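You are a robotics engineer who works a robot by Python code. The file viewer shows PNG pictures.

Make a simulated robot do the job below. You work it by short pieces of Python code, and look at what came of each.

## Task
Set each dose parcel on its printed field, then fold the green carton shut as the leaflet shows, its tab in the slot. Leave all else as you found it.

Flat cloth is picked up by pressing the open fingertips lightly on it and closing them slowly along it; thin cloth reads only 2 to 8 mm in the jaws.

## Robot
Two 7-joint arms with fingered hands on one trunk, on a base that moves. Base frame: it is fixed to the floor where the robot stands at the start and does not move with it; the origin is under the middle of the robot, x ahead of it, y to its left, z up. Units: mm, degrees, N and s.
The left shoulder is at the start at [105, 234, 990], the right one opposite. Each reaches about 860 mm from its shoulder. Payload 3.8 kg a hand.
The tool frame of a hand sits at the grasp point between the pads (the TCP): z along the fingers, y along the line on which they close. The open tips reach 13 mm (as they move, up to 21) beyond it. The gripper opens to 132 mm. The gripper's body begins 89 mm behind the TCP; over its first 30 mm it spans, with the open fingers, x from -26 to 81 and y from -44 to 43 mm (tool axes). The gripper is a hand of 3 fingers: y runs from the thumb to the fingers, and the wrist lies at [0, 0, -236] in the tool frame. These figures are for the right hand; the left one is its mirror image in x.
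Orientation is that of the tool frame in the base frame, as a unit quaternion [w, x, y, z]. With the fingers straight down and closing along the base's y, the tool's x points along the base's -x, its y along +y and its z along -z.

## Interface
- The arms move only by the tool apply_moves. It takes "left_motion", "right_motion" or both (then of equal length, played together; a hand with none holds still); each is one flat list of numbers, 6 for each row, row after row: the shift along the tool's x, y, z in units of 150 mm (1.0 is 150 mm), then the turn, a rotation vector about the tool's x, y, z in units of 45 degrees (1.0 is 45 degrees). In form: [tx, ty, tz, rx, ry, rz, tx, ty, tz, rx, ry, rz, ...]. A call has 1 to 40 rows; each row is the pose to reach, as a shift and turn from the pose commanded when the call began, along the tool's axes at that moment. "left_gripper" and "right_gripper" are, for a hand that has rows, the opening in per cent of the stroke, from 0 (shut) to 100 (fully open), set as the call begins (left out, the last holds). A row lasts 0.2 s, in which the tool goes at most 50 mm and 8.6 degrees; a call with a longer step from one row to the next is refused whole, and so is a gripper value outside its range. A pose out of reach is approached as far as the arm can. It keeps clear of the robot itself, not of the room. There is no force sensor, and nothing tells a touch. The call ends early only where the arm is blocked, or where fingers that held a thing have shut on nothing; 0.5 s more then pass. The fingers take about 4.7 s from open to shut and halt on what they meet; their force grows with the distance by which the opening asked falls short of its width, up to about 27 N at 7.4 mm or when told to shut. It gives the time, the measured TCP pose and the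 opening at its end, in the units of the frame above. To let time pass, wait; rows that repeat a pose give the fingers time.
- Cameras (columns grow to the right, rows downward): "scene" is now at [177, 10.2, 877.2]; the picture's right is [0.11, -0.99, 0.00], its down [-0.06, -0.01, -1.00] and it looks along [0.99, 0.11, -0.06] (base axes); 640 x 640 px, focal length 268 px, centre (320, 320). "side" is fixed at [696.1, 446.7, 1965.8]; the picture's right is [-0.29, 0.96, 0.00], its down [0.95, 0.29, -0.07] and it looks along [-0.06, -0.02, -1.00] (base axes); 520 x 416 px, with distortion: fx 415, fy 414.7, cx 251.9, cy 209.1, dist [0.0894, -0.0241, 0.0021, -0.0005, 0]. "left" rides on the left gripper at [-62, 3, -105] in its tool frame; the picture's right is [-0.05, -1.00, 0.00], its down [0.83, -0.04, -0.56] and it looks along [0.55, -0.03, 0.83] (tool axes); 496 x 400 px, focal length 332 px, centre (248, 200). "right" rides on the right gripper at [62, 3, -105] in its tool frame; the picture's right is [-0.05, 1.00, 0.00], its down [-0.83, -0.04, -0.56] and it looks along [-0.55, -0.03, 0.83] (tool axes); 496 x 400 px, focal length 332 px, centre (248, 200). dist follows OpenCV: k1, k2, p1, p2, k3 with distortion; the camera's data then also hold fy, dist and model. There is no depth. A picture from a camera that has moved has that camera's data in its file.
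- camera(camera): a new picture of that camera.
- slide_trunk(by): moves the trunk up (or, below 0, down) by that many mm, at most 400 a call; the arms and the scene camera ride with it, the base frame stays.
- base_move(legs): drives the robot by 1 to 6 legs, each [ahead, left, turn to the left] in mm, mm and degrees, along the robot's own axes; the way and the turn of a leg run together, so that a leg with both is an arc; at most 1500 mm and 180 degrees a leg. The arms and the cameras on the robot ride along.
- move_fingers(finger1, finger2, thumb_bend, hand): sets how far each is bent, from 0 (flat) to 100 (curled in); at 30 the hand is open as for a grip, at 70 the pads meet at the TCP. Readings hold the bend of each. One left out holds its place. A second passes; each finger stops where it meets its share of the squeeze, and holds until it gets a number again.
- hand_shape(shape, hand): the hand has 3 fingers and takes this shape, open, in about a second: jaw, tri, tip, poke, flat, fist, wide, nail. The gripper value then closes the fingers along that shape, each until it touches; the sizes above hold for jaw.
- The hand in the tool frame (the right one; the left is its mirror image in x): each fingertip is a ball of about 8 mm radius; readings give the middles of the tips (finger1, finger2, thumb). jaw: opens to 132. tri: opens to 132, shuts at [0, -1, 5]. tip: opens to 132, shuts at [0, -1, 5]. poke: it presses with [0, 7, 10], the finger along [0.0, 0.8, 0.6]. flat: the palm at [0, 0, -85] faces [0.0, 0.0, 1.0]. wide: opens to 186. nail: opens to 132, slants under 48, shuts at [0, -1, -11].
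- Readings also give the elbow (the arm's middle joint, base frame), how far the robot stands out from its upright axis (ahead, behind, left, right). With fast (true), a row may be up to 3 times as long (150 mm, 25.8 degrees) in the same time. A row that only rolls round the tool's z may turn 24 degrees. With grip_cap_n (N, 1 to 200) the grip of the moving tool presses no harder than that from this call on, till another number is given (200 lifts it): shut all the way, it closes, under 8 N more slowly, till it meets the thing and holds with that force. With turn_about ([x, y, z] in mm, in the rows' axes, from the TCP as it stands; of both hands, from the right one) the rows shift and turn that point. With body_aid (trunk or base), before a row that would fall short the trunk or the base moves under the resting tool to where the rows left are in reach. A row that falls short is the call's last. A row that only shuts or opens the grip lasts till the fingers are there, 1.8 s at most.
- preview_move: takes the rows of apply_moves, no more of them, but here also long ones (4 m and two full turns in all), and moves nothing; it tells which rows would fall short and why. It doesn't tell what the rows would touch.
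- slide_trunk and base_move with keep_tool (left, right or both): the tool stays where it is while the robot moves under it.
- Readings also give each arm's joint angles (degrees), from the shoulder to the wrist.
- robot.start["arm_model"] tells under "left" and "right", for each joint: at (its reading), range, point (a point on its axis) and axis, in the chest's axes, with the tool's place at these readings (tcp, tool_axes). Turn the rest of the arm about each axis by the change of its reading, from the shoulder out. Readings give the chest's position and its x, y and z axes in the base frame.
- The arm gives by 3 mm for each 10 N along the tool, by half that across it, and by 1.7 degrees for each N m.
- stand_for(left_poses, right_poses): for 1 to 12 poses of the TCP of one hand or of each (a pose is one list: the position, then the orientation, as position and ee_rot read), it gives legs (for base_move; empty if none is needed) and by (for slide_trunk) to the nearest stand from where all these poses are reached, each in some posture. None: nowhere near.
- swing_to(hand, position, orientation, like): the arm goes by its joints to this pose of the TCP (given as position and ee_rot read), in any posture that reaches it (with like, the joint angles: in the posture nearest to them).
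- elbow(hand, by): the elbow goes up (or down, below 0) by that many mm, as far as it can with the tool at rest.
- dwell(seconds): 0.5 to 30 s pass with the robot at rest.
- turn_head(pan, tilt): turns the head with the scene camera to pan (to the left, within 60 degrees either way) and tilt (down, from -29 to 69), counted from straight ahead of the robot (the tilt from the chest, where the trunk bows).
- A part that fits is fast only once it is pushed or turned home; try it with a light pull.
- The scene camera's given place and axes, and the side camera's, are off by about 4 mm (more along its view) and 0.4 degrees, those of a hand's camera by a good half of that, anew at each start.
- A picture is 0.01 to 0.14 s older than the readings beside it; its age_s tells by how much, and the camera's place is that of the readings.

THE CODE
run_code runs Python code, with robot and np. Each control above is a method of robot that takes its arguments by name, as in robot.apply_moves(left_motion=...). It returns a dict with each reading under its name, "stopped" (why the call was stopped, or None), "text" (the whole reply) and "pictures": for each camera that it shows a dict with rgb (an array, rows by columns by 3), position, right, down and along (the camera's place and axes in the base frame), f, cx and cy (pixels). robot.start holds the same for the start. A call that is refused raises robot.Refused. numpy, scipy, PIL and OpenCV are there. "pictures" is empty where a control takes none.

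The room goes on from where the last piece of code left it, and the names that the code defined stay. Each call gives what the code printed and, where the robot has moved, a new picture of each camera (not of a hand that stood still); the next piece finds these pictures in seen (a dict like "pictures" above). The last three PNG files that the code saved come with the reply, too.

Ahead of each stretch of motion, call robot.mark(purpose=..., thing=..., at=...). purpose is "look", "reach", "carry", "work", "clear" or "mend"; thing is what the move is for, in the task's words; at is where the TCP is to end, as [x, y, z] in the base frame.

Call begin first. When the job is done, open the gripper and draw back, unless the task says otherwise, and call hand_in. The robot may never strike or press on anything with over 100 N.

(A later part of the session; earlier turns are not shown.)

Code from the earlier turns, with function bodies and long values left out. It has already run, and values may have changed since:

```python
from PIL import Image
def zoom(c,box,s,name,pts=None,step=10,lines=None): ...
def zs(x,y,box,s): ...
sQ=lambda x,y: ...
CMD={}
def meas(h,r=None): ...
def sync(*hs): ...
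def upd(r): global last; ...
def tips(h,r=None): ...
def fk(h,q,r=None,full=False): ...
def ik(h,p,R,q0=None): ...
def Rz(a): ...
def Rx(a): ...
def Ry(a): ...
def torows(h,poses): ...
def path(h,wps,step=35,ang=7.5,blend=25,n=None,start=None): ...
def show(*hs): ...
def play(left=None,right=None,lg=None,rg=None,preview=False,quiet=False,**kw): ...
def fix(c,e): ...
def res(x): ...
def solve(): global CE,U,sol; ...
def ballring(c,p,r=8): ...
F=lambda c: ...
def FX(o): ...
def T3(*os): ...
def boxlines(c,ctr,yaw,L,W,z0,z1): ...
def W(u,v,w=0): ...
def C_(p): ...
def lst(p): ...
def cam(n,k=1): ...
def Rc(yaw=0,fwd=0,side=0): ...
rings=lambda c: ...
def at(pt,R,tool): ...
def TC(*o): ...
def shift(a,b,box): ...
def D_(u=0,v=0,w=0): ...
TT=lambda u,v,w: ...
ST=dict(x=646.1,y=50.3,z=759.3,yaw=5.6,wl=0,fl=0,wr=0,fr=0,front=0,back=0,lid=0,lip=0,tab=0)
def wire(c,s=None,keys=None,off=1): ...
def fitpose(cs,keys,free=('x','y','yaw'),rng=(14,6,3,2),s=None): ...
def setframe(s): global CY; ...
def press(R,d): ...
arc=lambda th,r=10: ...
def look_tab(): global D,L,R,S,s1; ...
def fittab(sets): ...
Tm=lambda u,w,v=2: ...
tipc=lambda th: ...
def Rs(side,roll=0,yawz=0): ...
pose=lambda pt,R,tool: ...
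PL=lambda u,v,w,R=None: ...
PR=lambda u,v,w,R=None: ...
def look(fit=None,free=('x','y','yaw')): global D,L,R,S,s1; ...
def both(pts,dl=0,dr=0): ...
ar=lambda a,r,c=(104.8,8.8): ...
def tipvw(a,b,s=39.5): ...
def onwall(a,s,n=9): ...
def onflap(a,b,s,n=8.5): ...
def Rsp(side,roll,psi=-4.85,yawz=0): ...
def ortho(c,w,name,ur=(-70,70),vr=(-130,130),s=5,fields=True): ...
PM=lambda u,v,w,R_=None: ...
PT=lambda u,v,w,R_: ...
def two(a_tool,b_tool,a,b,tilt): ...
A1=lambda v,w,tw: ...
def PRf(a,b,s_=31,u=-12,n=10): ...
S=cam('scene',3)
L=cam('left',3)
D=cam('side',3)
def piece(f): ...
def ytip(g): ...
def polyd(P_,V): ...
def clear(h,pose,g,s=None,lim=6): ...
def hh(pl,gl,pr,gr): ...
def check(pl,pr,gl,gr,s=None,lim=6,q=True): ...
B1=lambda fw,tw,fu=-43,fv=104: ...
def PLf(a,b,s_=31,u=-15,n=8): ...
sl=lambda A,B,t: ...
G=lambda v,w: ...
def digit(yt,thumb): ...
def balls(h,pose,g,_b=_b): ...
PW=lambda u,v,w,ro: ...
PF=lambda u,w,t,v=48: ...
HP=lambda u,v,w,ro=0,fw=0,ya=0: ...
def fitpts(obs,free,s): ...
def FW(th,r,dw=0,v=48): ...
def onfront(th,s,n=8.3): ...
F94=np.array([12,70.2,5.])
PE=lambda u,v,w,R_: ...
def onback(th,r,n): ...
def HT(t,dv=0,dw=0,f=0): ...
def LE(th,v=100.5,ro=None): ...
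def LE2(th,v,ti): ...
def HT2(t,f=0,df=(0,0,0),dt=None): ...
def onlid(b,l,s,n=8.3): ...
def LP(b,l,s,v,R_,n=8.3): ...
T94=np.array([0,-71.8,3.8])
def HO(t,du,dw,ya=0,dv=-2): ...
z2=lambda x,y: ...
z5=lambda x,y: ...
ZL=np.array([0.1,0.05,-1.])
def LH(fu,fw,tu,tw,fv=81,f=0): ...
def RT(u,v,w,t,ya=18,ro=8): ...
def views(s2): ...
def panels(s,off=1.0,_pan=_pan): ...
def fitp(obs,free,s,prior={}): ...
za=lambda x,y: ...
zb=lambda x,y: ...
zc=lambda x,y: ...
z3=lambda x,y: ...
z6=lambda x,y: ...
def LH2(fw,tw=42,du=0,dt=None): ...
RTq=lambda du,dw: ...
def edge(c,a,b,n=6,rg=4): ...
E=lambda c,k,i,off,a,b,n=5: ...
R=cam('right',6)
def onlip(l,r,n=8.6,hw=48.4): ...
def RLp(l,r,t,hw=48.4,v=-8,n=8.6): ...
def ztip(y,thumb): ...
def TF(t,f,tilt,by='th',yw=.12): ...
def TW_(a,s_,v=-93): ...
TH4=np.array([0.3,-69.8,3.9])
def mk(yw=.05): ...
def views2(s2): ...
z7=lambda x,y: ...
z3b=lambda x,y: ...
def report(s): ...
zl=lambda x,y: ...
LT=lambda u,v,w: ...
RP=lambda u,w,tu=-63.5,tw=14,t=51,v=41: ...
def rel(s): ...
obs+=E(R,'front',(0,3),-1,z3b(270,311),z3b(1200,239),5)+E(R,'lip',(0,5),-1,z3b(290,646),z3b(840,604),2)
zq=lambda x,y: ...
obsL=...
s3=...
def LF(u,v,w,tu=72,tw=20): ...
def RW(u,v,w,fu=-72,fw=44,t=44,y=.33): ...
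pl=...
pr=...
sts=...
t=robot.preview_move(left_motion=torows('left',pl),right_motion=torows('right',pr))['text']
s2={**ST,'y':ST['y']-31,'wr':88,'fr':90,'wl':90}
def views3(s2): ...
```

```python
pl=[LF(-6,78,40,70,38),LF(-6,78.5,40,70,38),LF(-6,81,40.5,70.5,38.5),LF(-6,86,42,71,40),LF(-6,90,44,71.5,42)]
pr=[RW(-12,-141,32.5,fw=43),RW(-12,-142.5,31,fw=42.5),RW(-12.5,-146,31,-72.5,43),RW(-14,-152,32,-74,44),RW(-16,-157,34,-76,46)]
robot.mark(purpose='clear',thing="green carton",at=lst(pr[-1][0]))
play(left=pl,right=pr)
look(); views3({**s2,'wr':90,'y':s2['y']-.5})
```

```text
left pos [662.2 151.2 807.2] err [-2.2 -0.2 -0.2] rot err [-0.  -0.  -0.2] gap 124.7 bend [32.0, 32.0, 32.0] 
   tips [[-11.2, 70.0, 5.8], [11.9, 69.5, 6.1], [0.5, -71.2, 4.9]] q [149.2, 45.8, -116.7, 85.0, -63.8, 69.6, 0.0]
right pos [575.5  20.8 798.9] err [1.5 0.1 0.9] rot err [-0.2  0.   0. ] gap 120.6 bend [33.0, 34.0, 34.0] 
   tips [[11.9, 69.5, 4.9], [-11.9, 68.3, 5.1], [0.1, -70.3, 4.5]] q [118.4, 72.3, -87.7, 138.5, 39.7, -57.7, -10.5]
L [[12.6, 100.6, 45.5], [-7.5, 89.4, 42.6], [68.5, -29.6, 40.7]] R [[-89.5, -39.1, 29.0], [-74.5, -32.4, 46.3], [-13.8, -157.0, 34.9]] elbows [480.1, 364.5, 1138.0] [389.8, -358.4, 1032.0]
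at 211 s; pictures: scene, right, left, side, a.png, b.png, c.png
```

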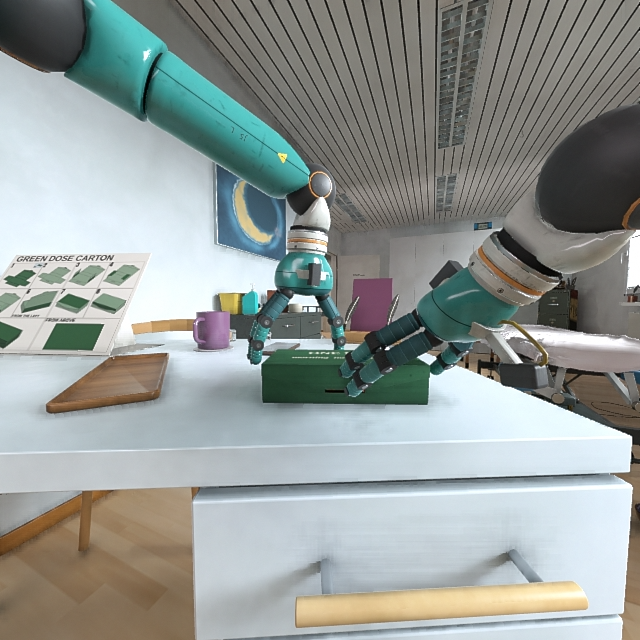

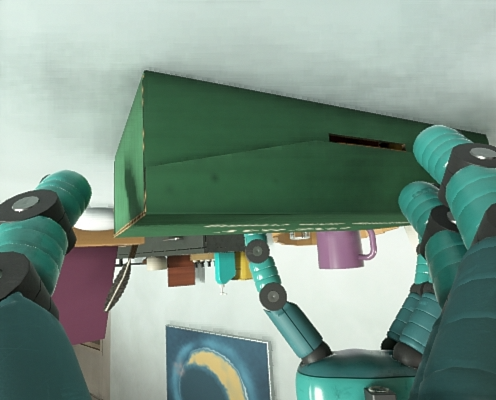

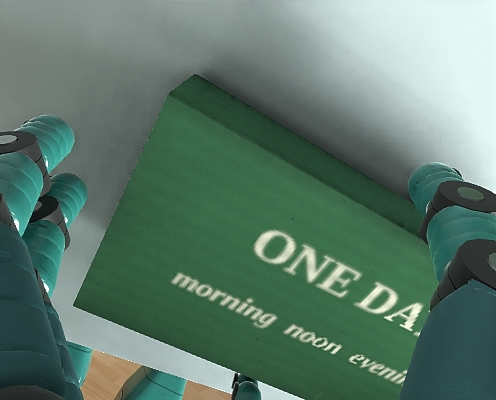

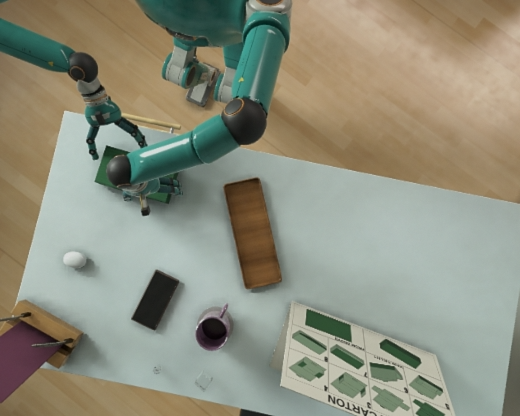

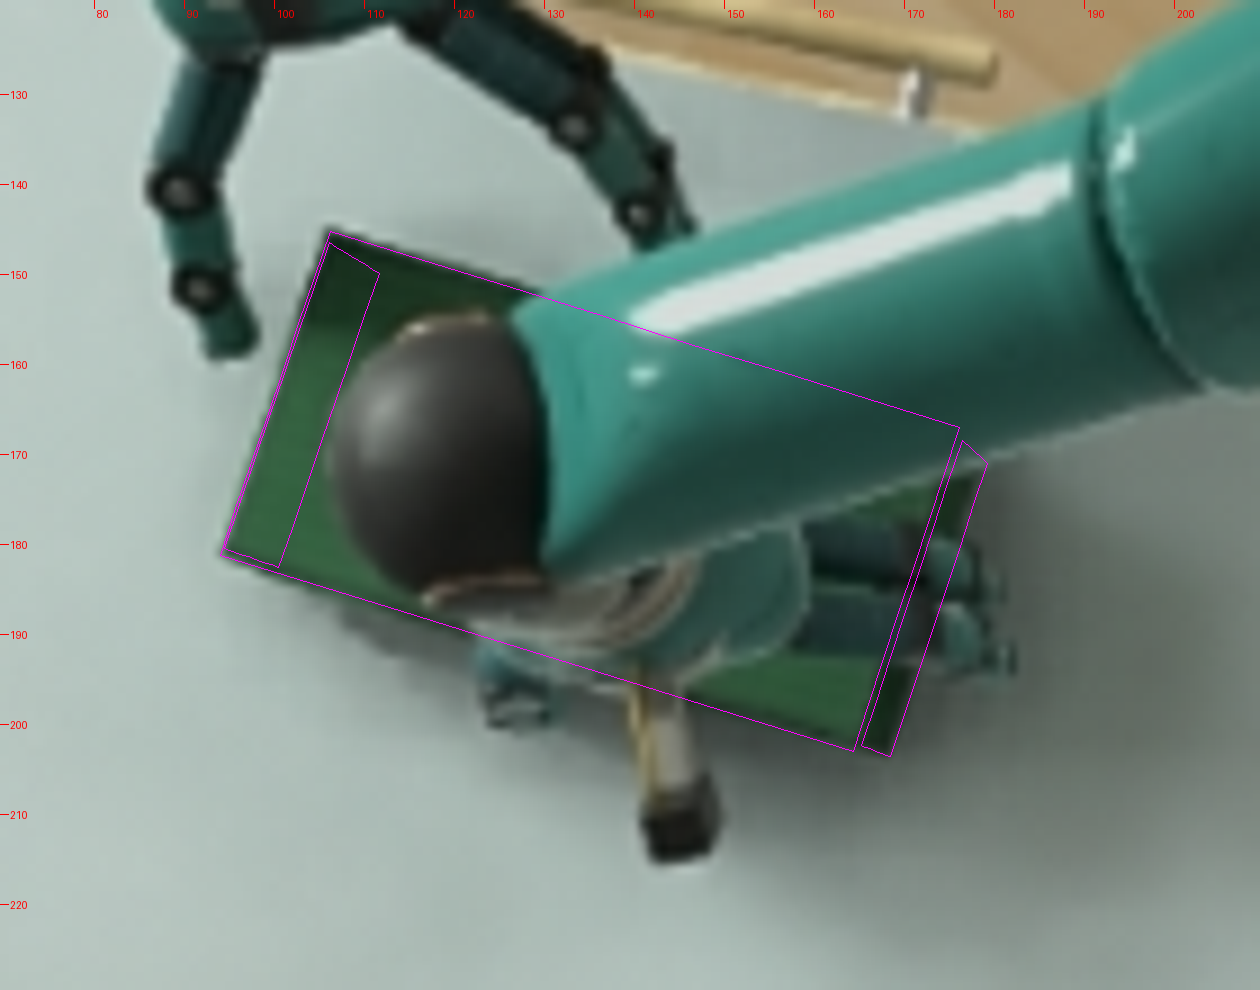

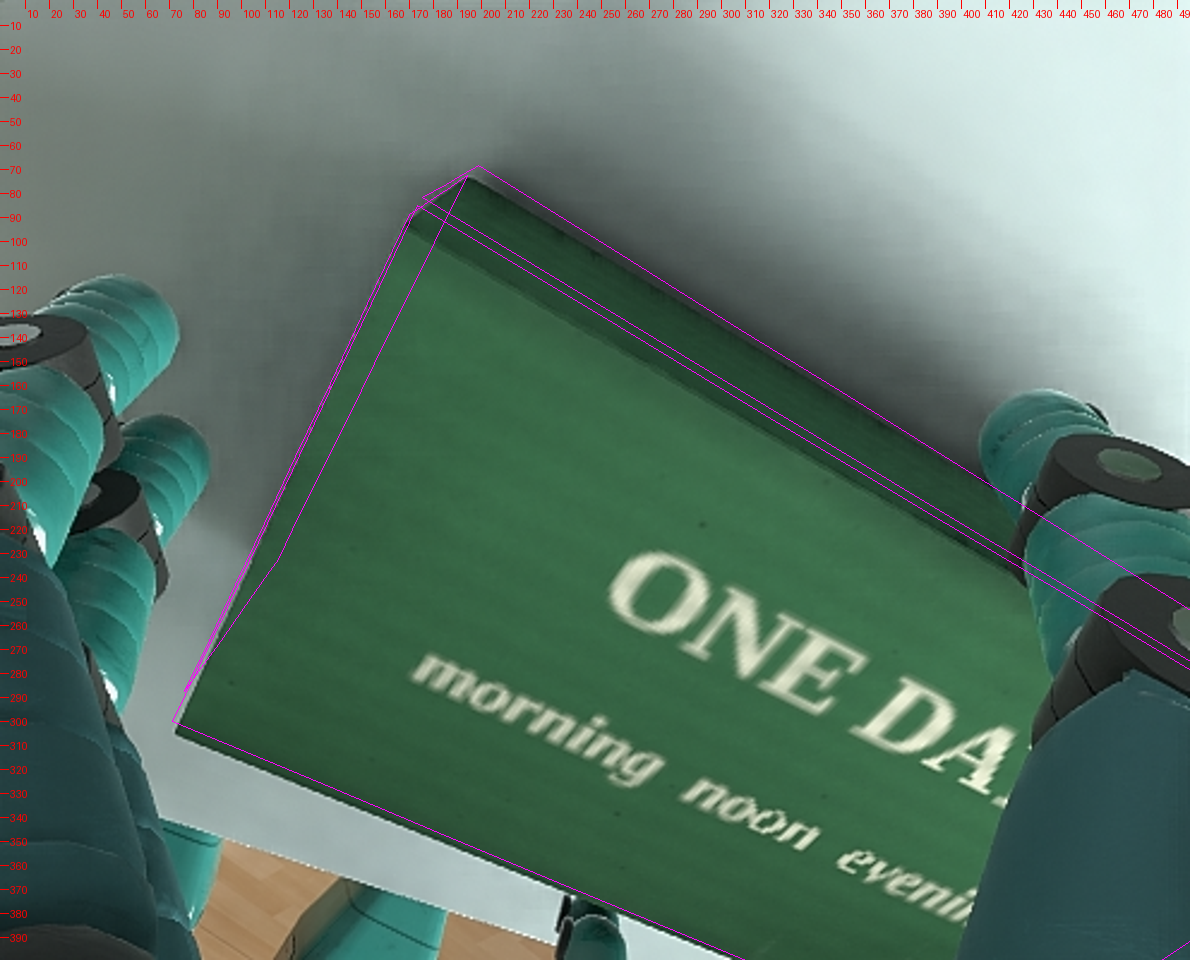

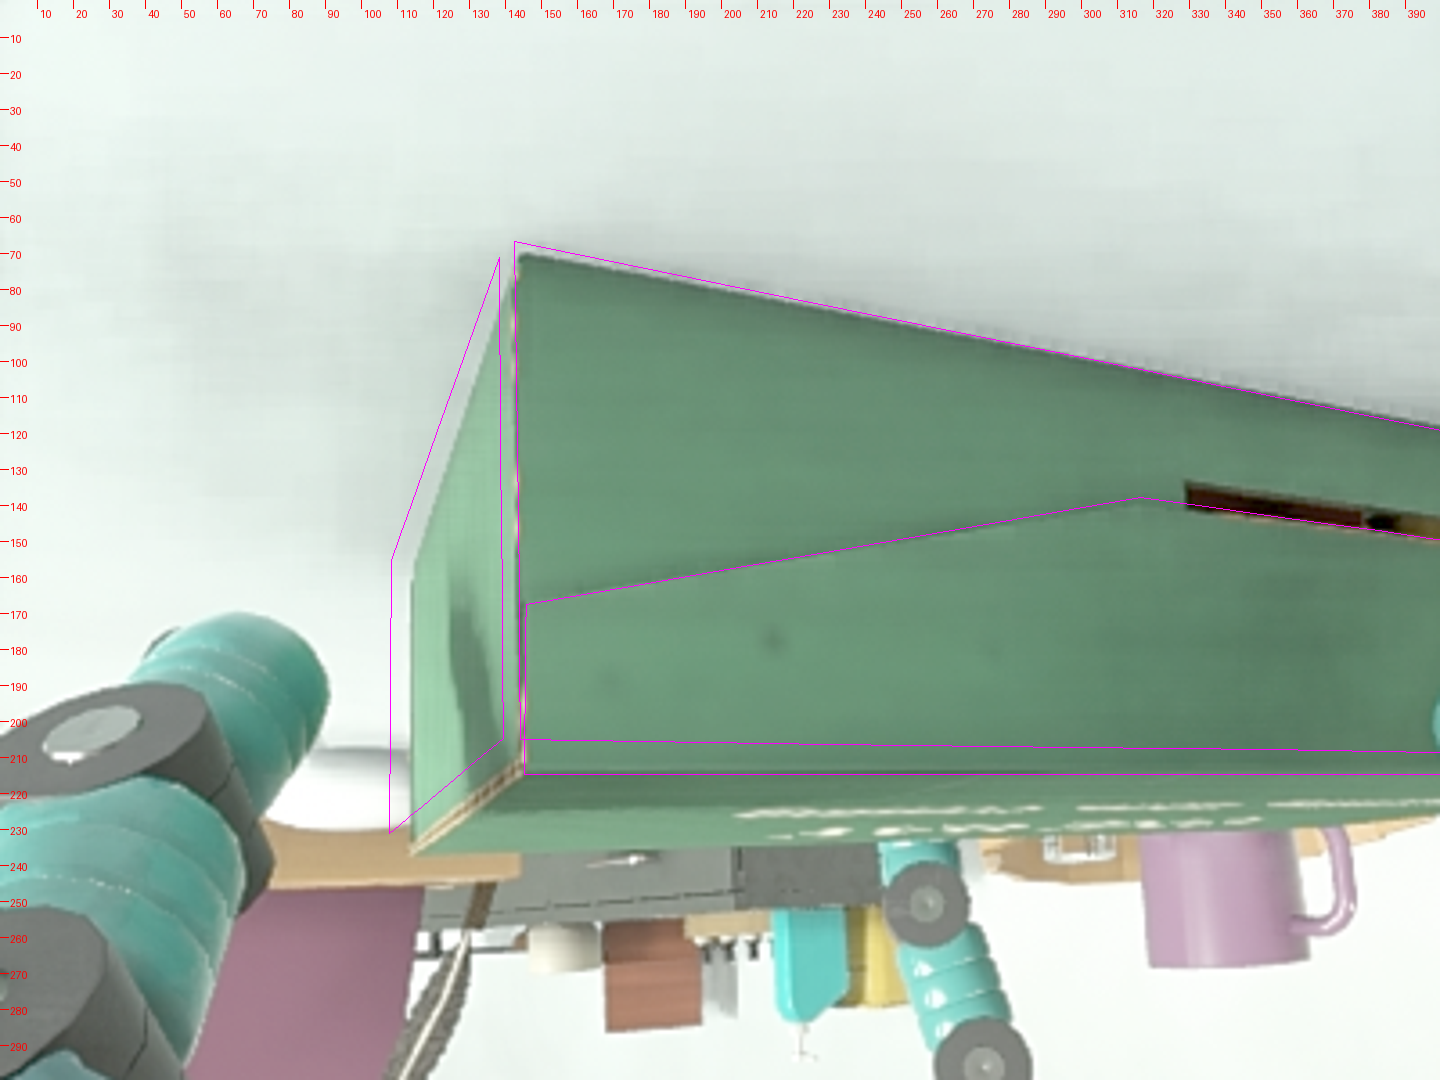

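```python
pL,RL_=CMD['left']; pR,RR_=CMD['right']
pl=path('left',[(pL+[3,12,45],RL_),(pL+[-60,140,140],RL_)],step=32,blend=15,n=8)
pr=path('right',[(pR+[-8,-18,30],RR_),(pR+[-20,-110,110],RR_)],step=32,blend=15,n=8)
check(pl,pr,100,100,{'y':s2['y'],'wr':90,'fr':90},lim=8)
t=robot.preview_move(left_motion=torows('left',pl),right_motion=torows('right',pr))['text']; print(t); assert 'every row' in t and 'short' not in t
robot.mark(purpose='clear',thing="green carton",at=lst(pr[-1][0]))
play(left=pl,right=pr,lg=100,rg=80)
look(); zoom(S,(240,320,460,430),6.5,'a.png'); zoom(D,(70,120,210,230),9,'b.png')
```

```text
0 ('box', 'f-0', 122) L {} R {} 
1 ('box', 'f-0', 141) L {} R {} 
2 ('th0', 'f-0t', 150) L {} R {} 
3 ('th0', 'f-0t', 162) L {} R {} 
4 ('th0', 'f-0t', 184) L {} R {} 
5 ('th0t', 'f-0t', 211) L {} R {} 
6 ('th0t', 'f-0t', 239) L {} R {} 
7 ('th0t', 'f-0t', 254) L {} R {} 
q [ 167.   73. -117.  101.  -62.   86.   -7.] [123. 102. -75. 142.  77. -49. -42.]
every row is in reach
left fingertips at the last pose, as now bent (base frame): [[582.0, 359.0, 947.0], [561.0, 348.0, 943.0], [638.0, 229.0, 940.0]]
right fingertips at the last pose, as now bent (base frame): [[517.0, -31.0, 898.0], [532.0, -25.0, 916.0], [592.0, -149.0, 904.0]]
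left pos [602.6 289.7 948.9] err [-1.8 -1.7  1.5] rot err [-0.  -0.1 -0.1] gap 131.9 bend [30.0, 30.0, 28.0] 
   tips [[-12.5, 73.3, 5.3], [11.8, 73.6, 6.1], [-0.8, -75.4, 4.7]] q [155.2, 75.5, -100.1, 101.5, -67.4, 93.8, -3.7]
right pos [555.8 -89.4 907.9] err [ 1.8 -0.1 -0.1] rot err [-0.1 -0.2  0.2] gap 148.4 bend [23.0, 22.0, 14.0] 
   tips [[11.7, 82.0, 0.2], [-12.4, 82.0, 0.9], [-0.4, -83.8, -0.8]] q [133.5, 102.3, -85.7, 141.4, 76.5, -47.7, -42.2]
L [[-48.0, 242.3, 187.9], [-69.5, 231.3, 184.4], [11.6, 105.7, 182.7]] R [[-118.0, -140.3, 141.6], [-103.2, -132.3, 158.9], [-29.3, -280.8, 147.6]] elbows [409.8, 513.6, 1155.8] [245.3, -432.2, 1085.3]
at 213 s; pictures: scene, right, left, side, a.png, b.png
```

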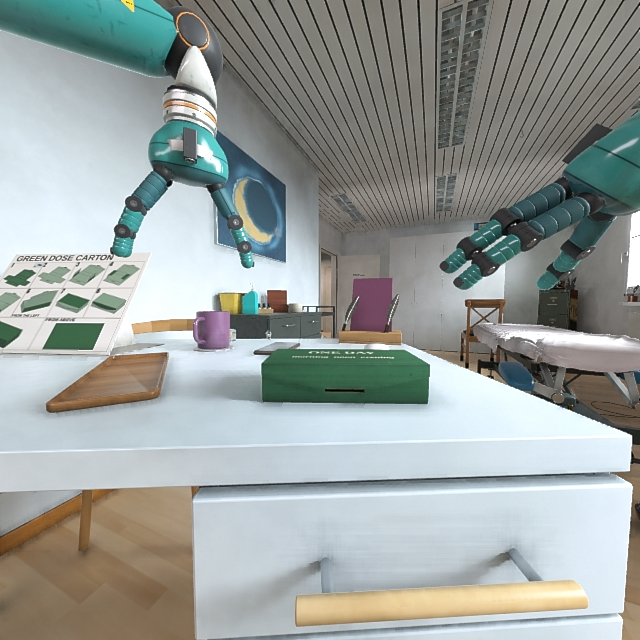

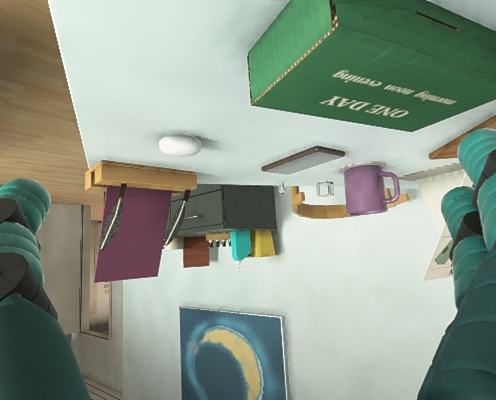

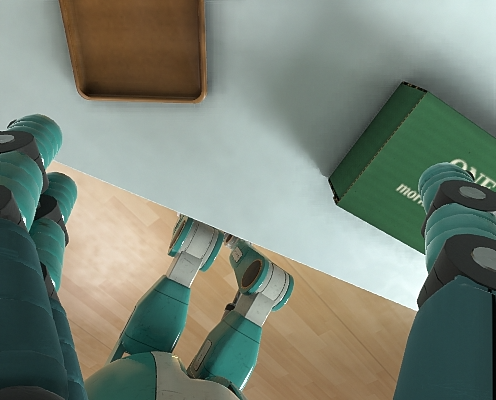

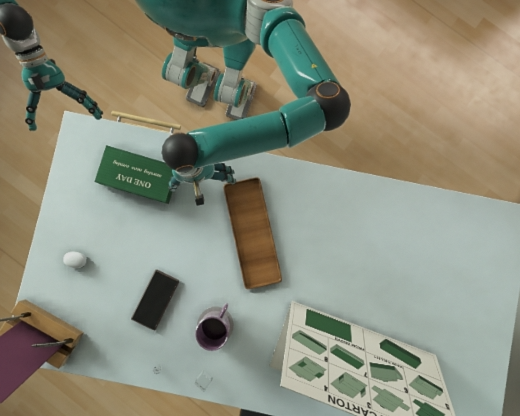

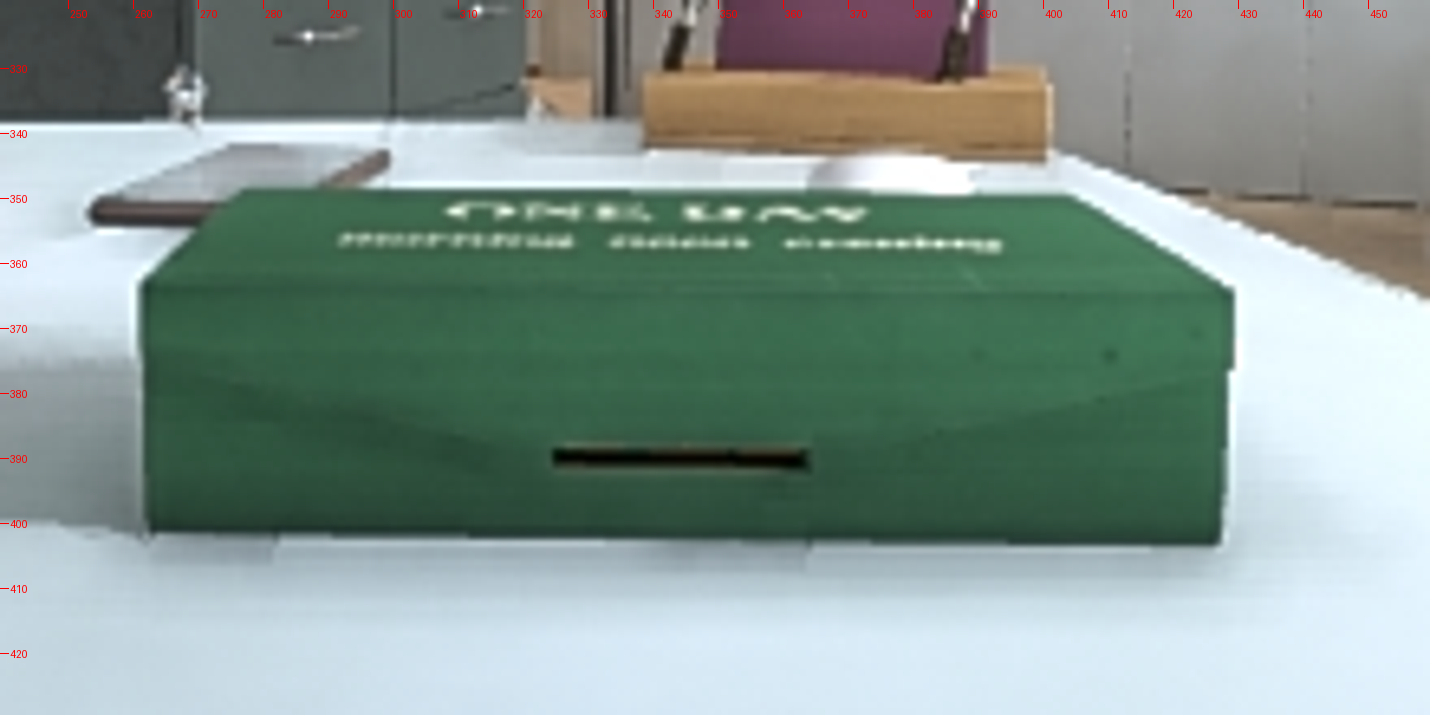

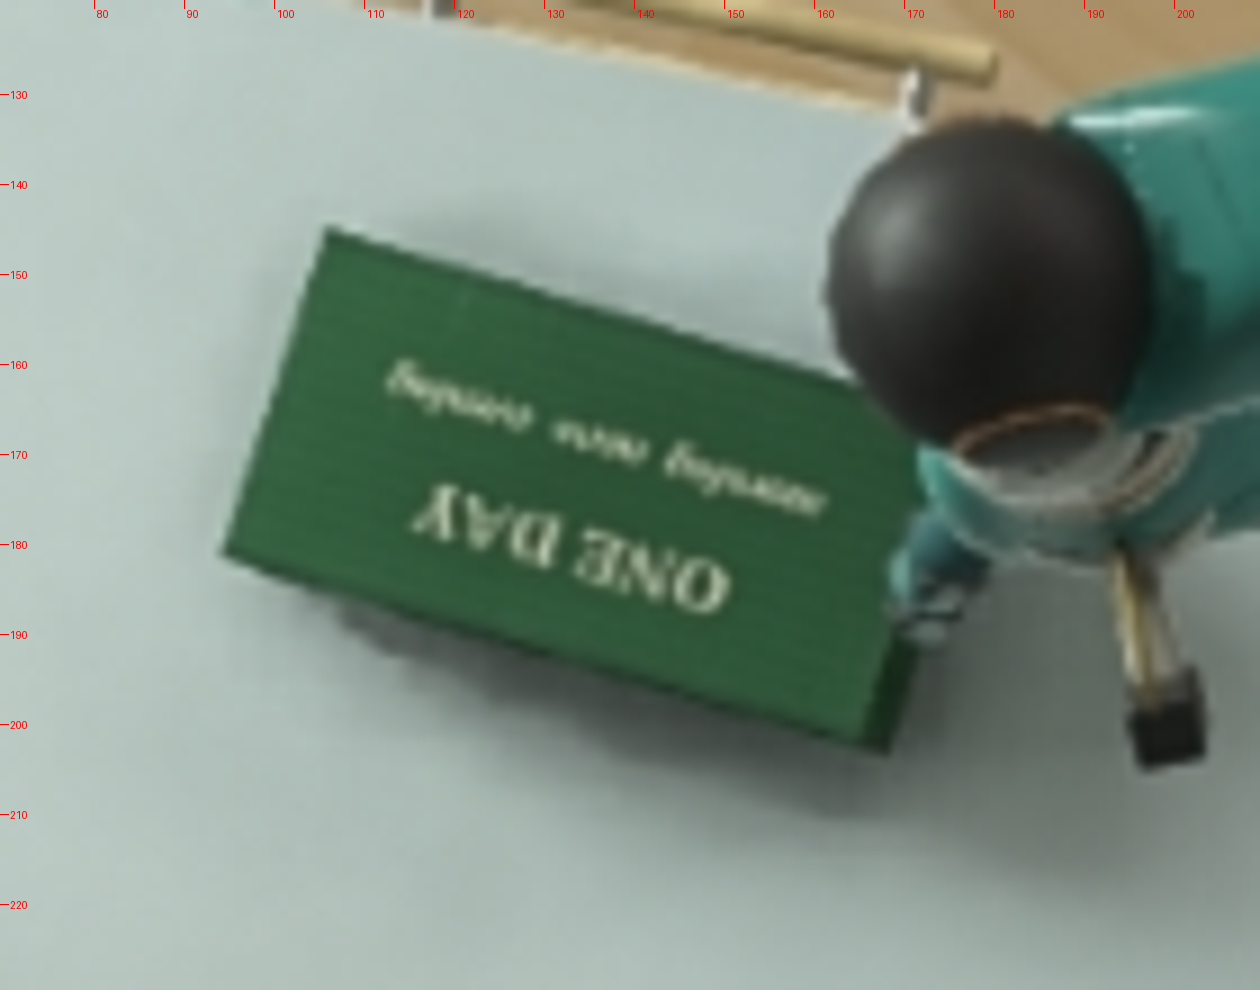

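```python
Sa,Ra,La=S,R,L
upd(robot.dwell(seconds=4)); look()
def pair(a,b,box,s): 
    return np.hstack([np.array(Image.fromarray(c['rgb']).crop(box).resize((int((box[2]-box[0])*s),int((box[3]-box[1])*s)),Image.BICUBIC)) for c in(a,b)])
Image.fromarray(np.vstack([pair(Sa,S,(250,340,440,410),4),pair(Ra,R,(240,0,493,135),760/253),pair(La,L,(300,70,490,220),4)])).save('a.png')
Image.fromarray(pair(robot.start['pictures']['side'],D,(0,80,520,416),1.5)).save('b.png')
```

```text
L [[-47.8, 241.9, 187.6], [-69.3, 230.9, 184.2], [11.9, 105.3, 182.1]] R [[-117.8, -140.1, 141.4], [-103.0, -132.1, 158.6], [-29.1, -280.6, 147.2]] elbows [409.0, 511.9, 1156.5] [245.3, -432.2, 1085.3]
at 217 s; pictures: scene, side, a.png, b.png
```

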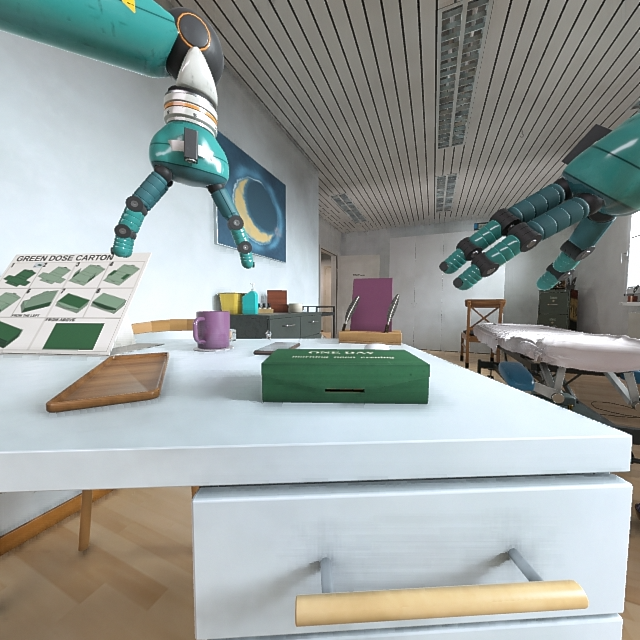

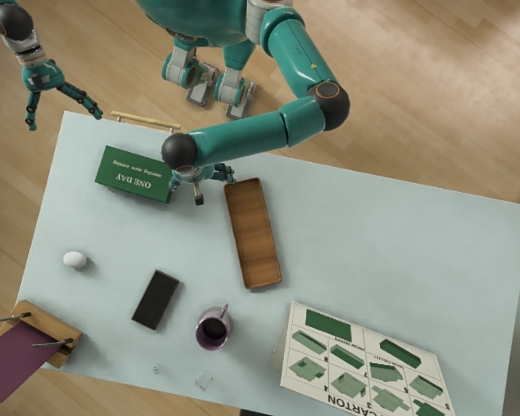

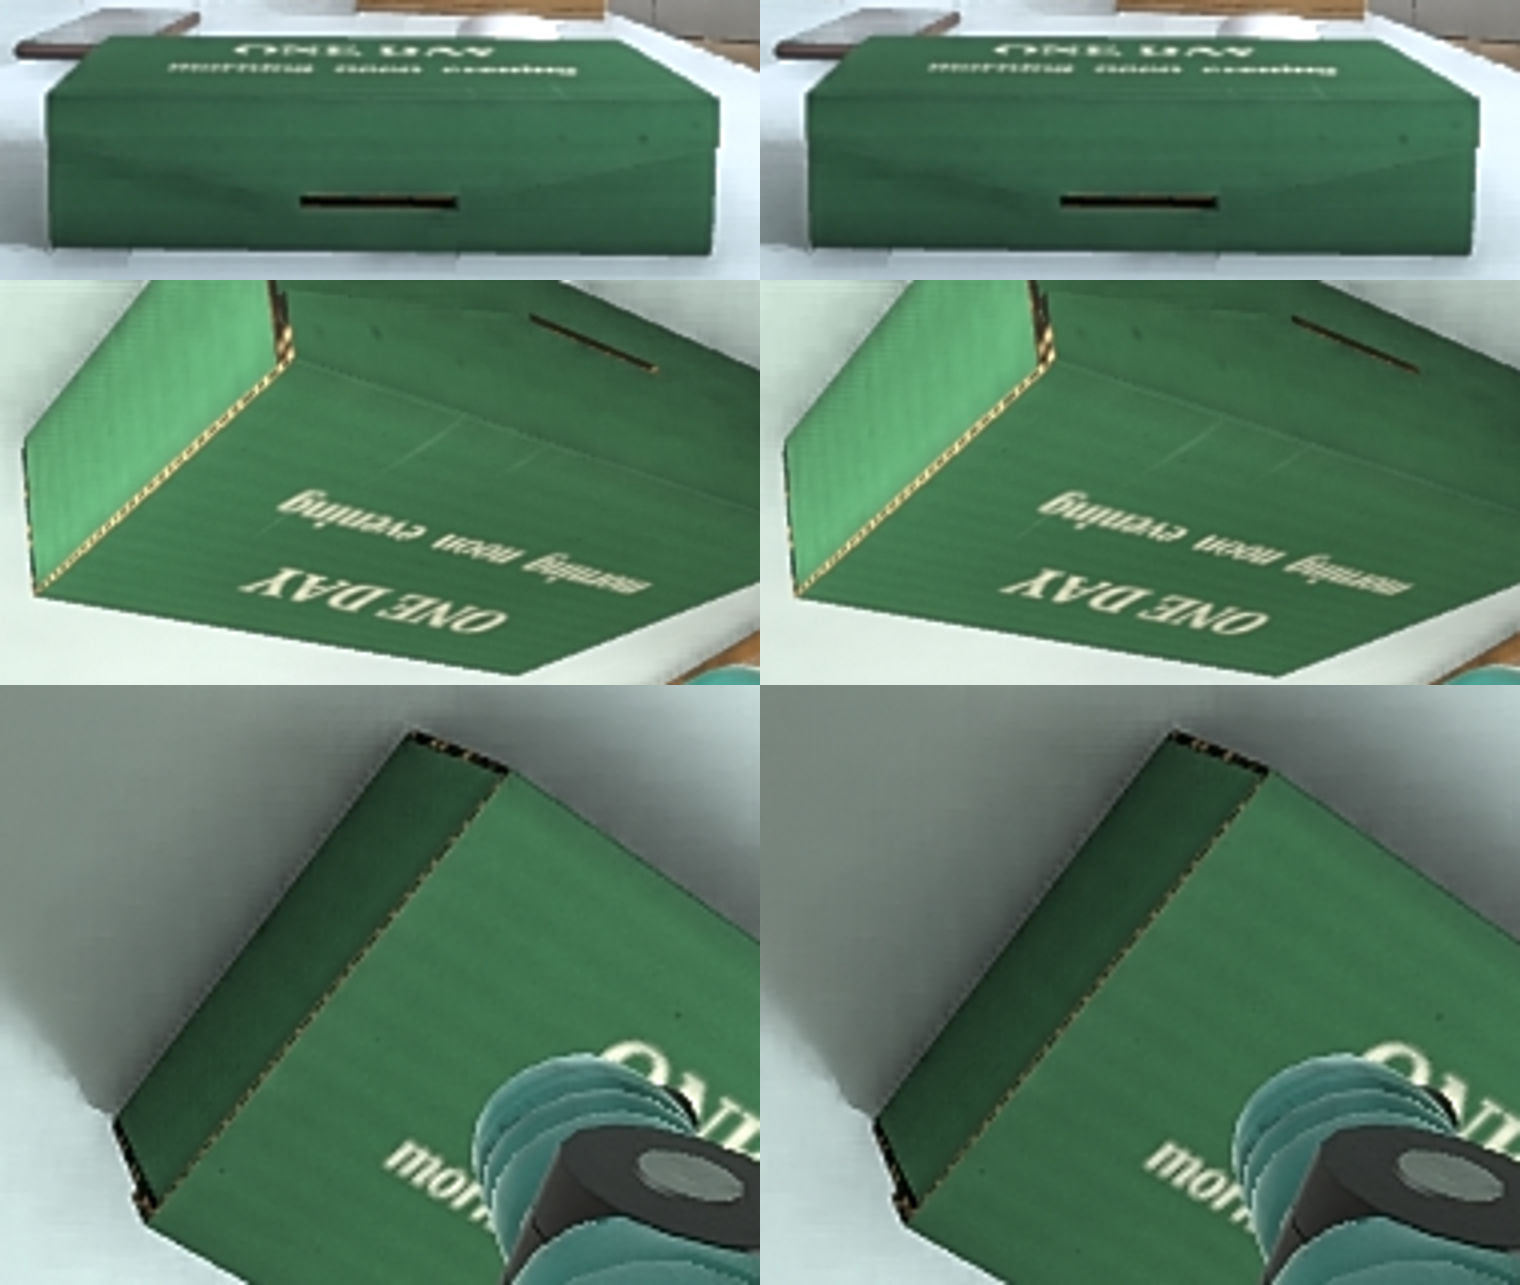

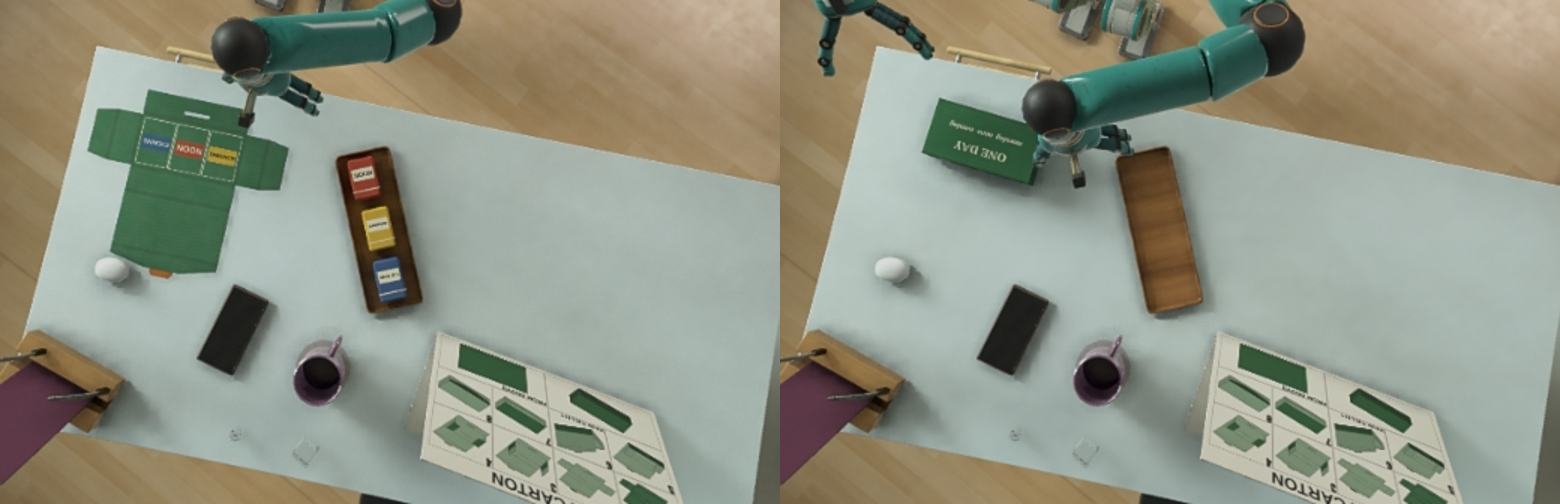

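Request:
hand_in()

```text
Handed in.
```

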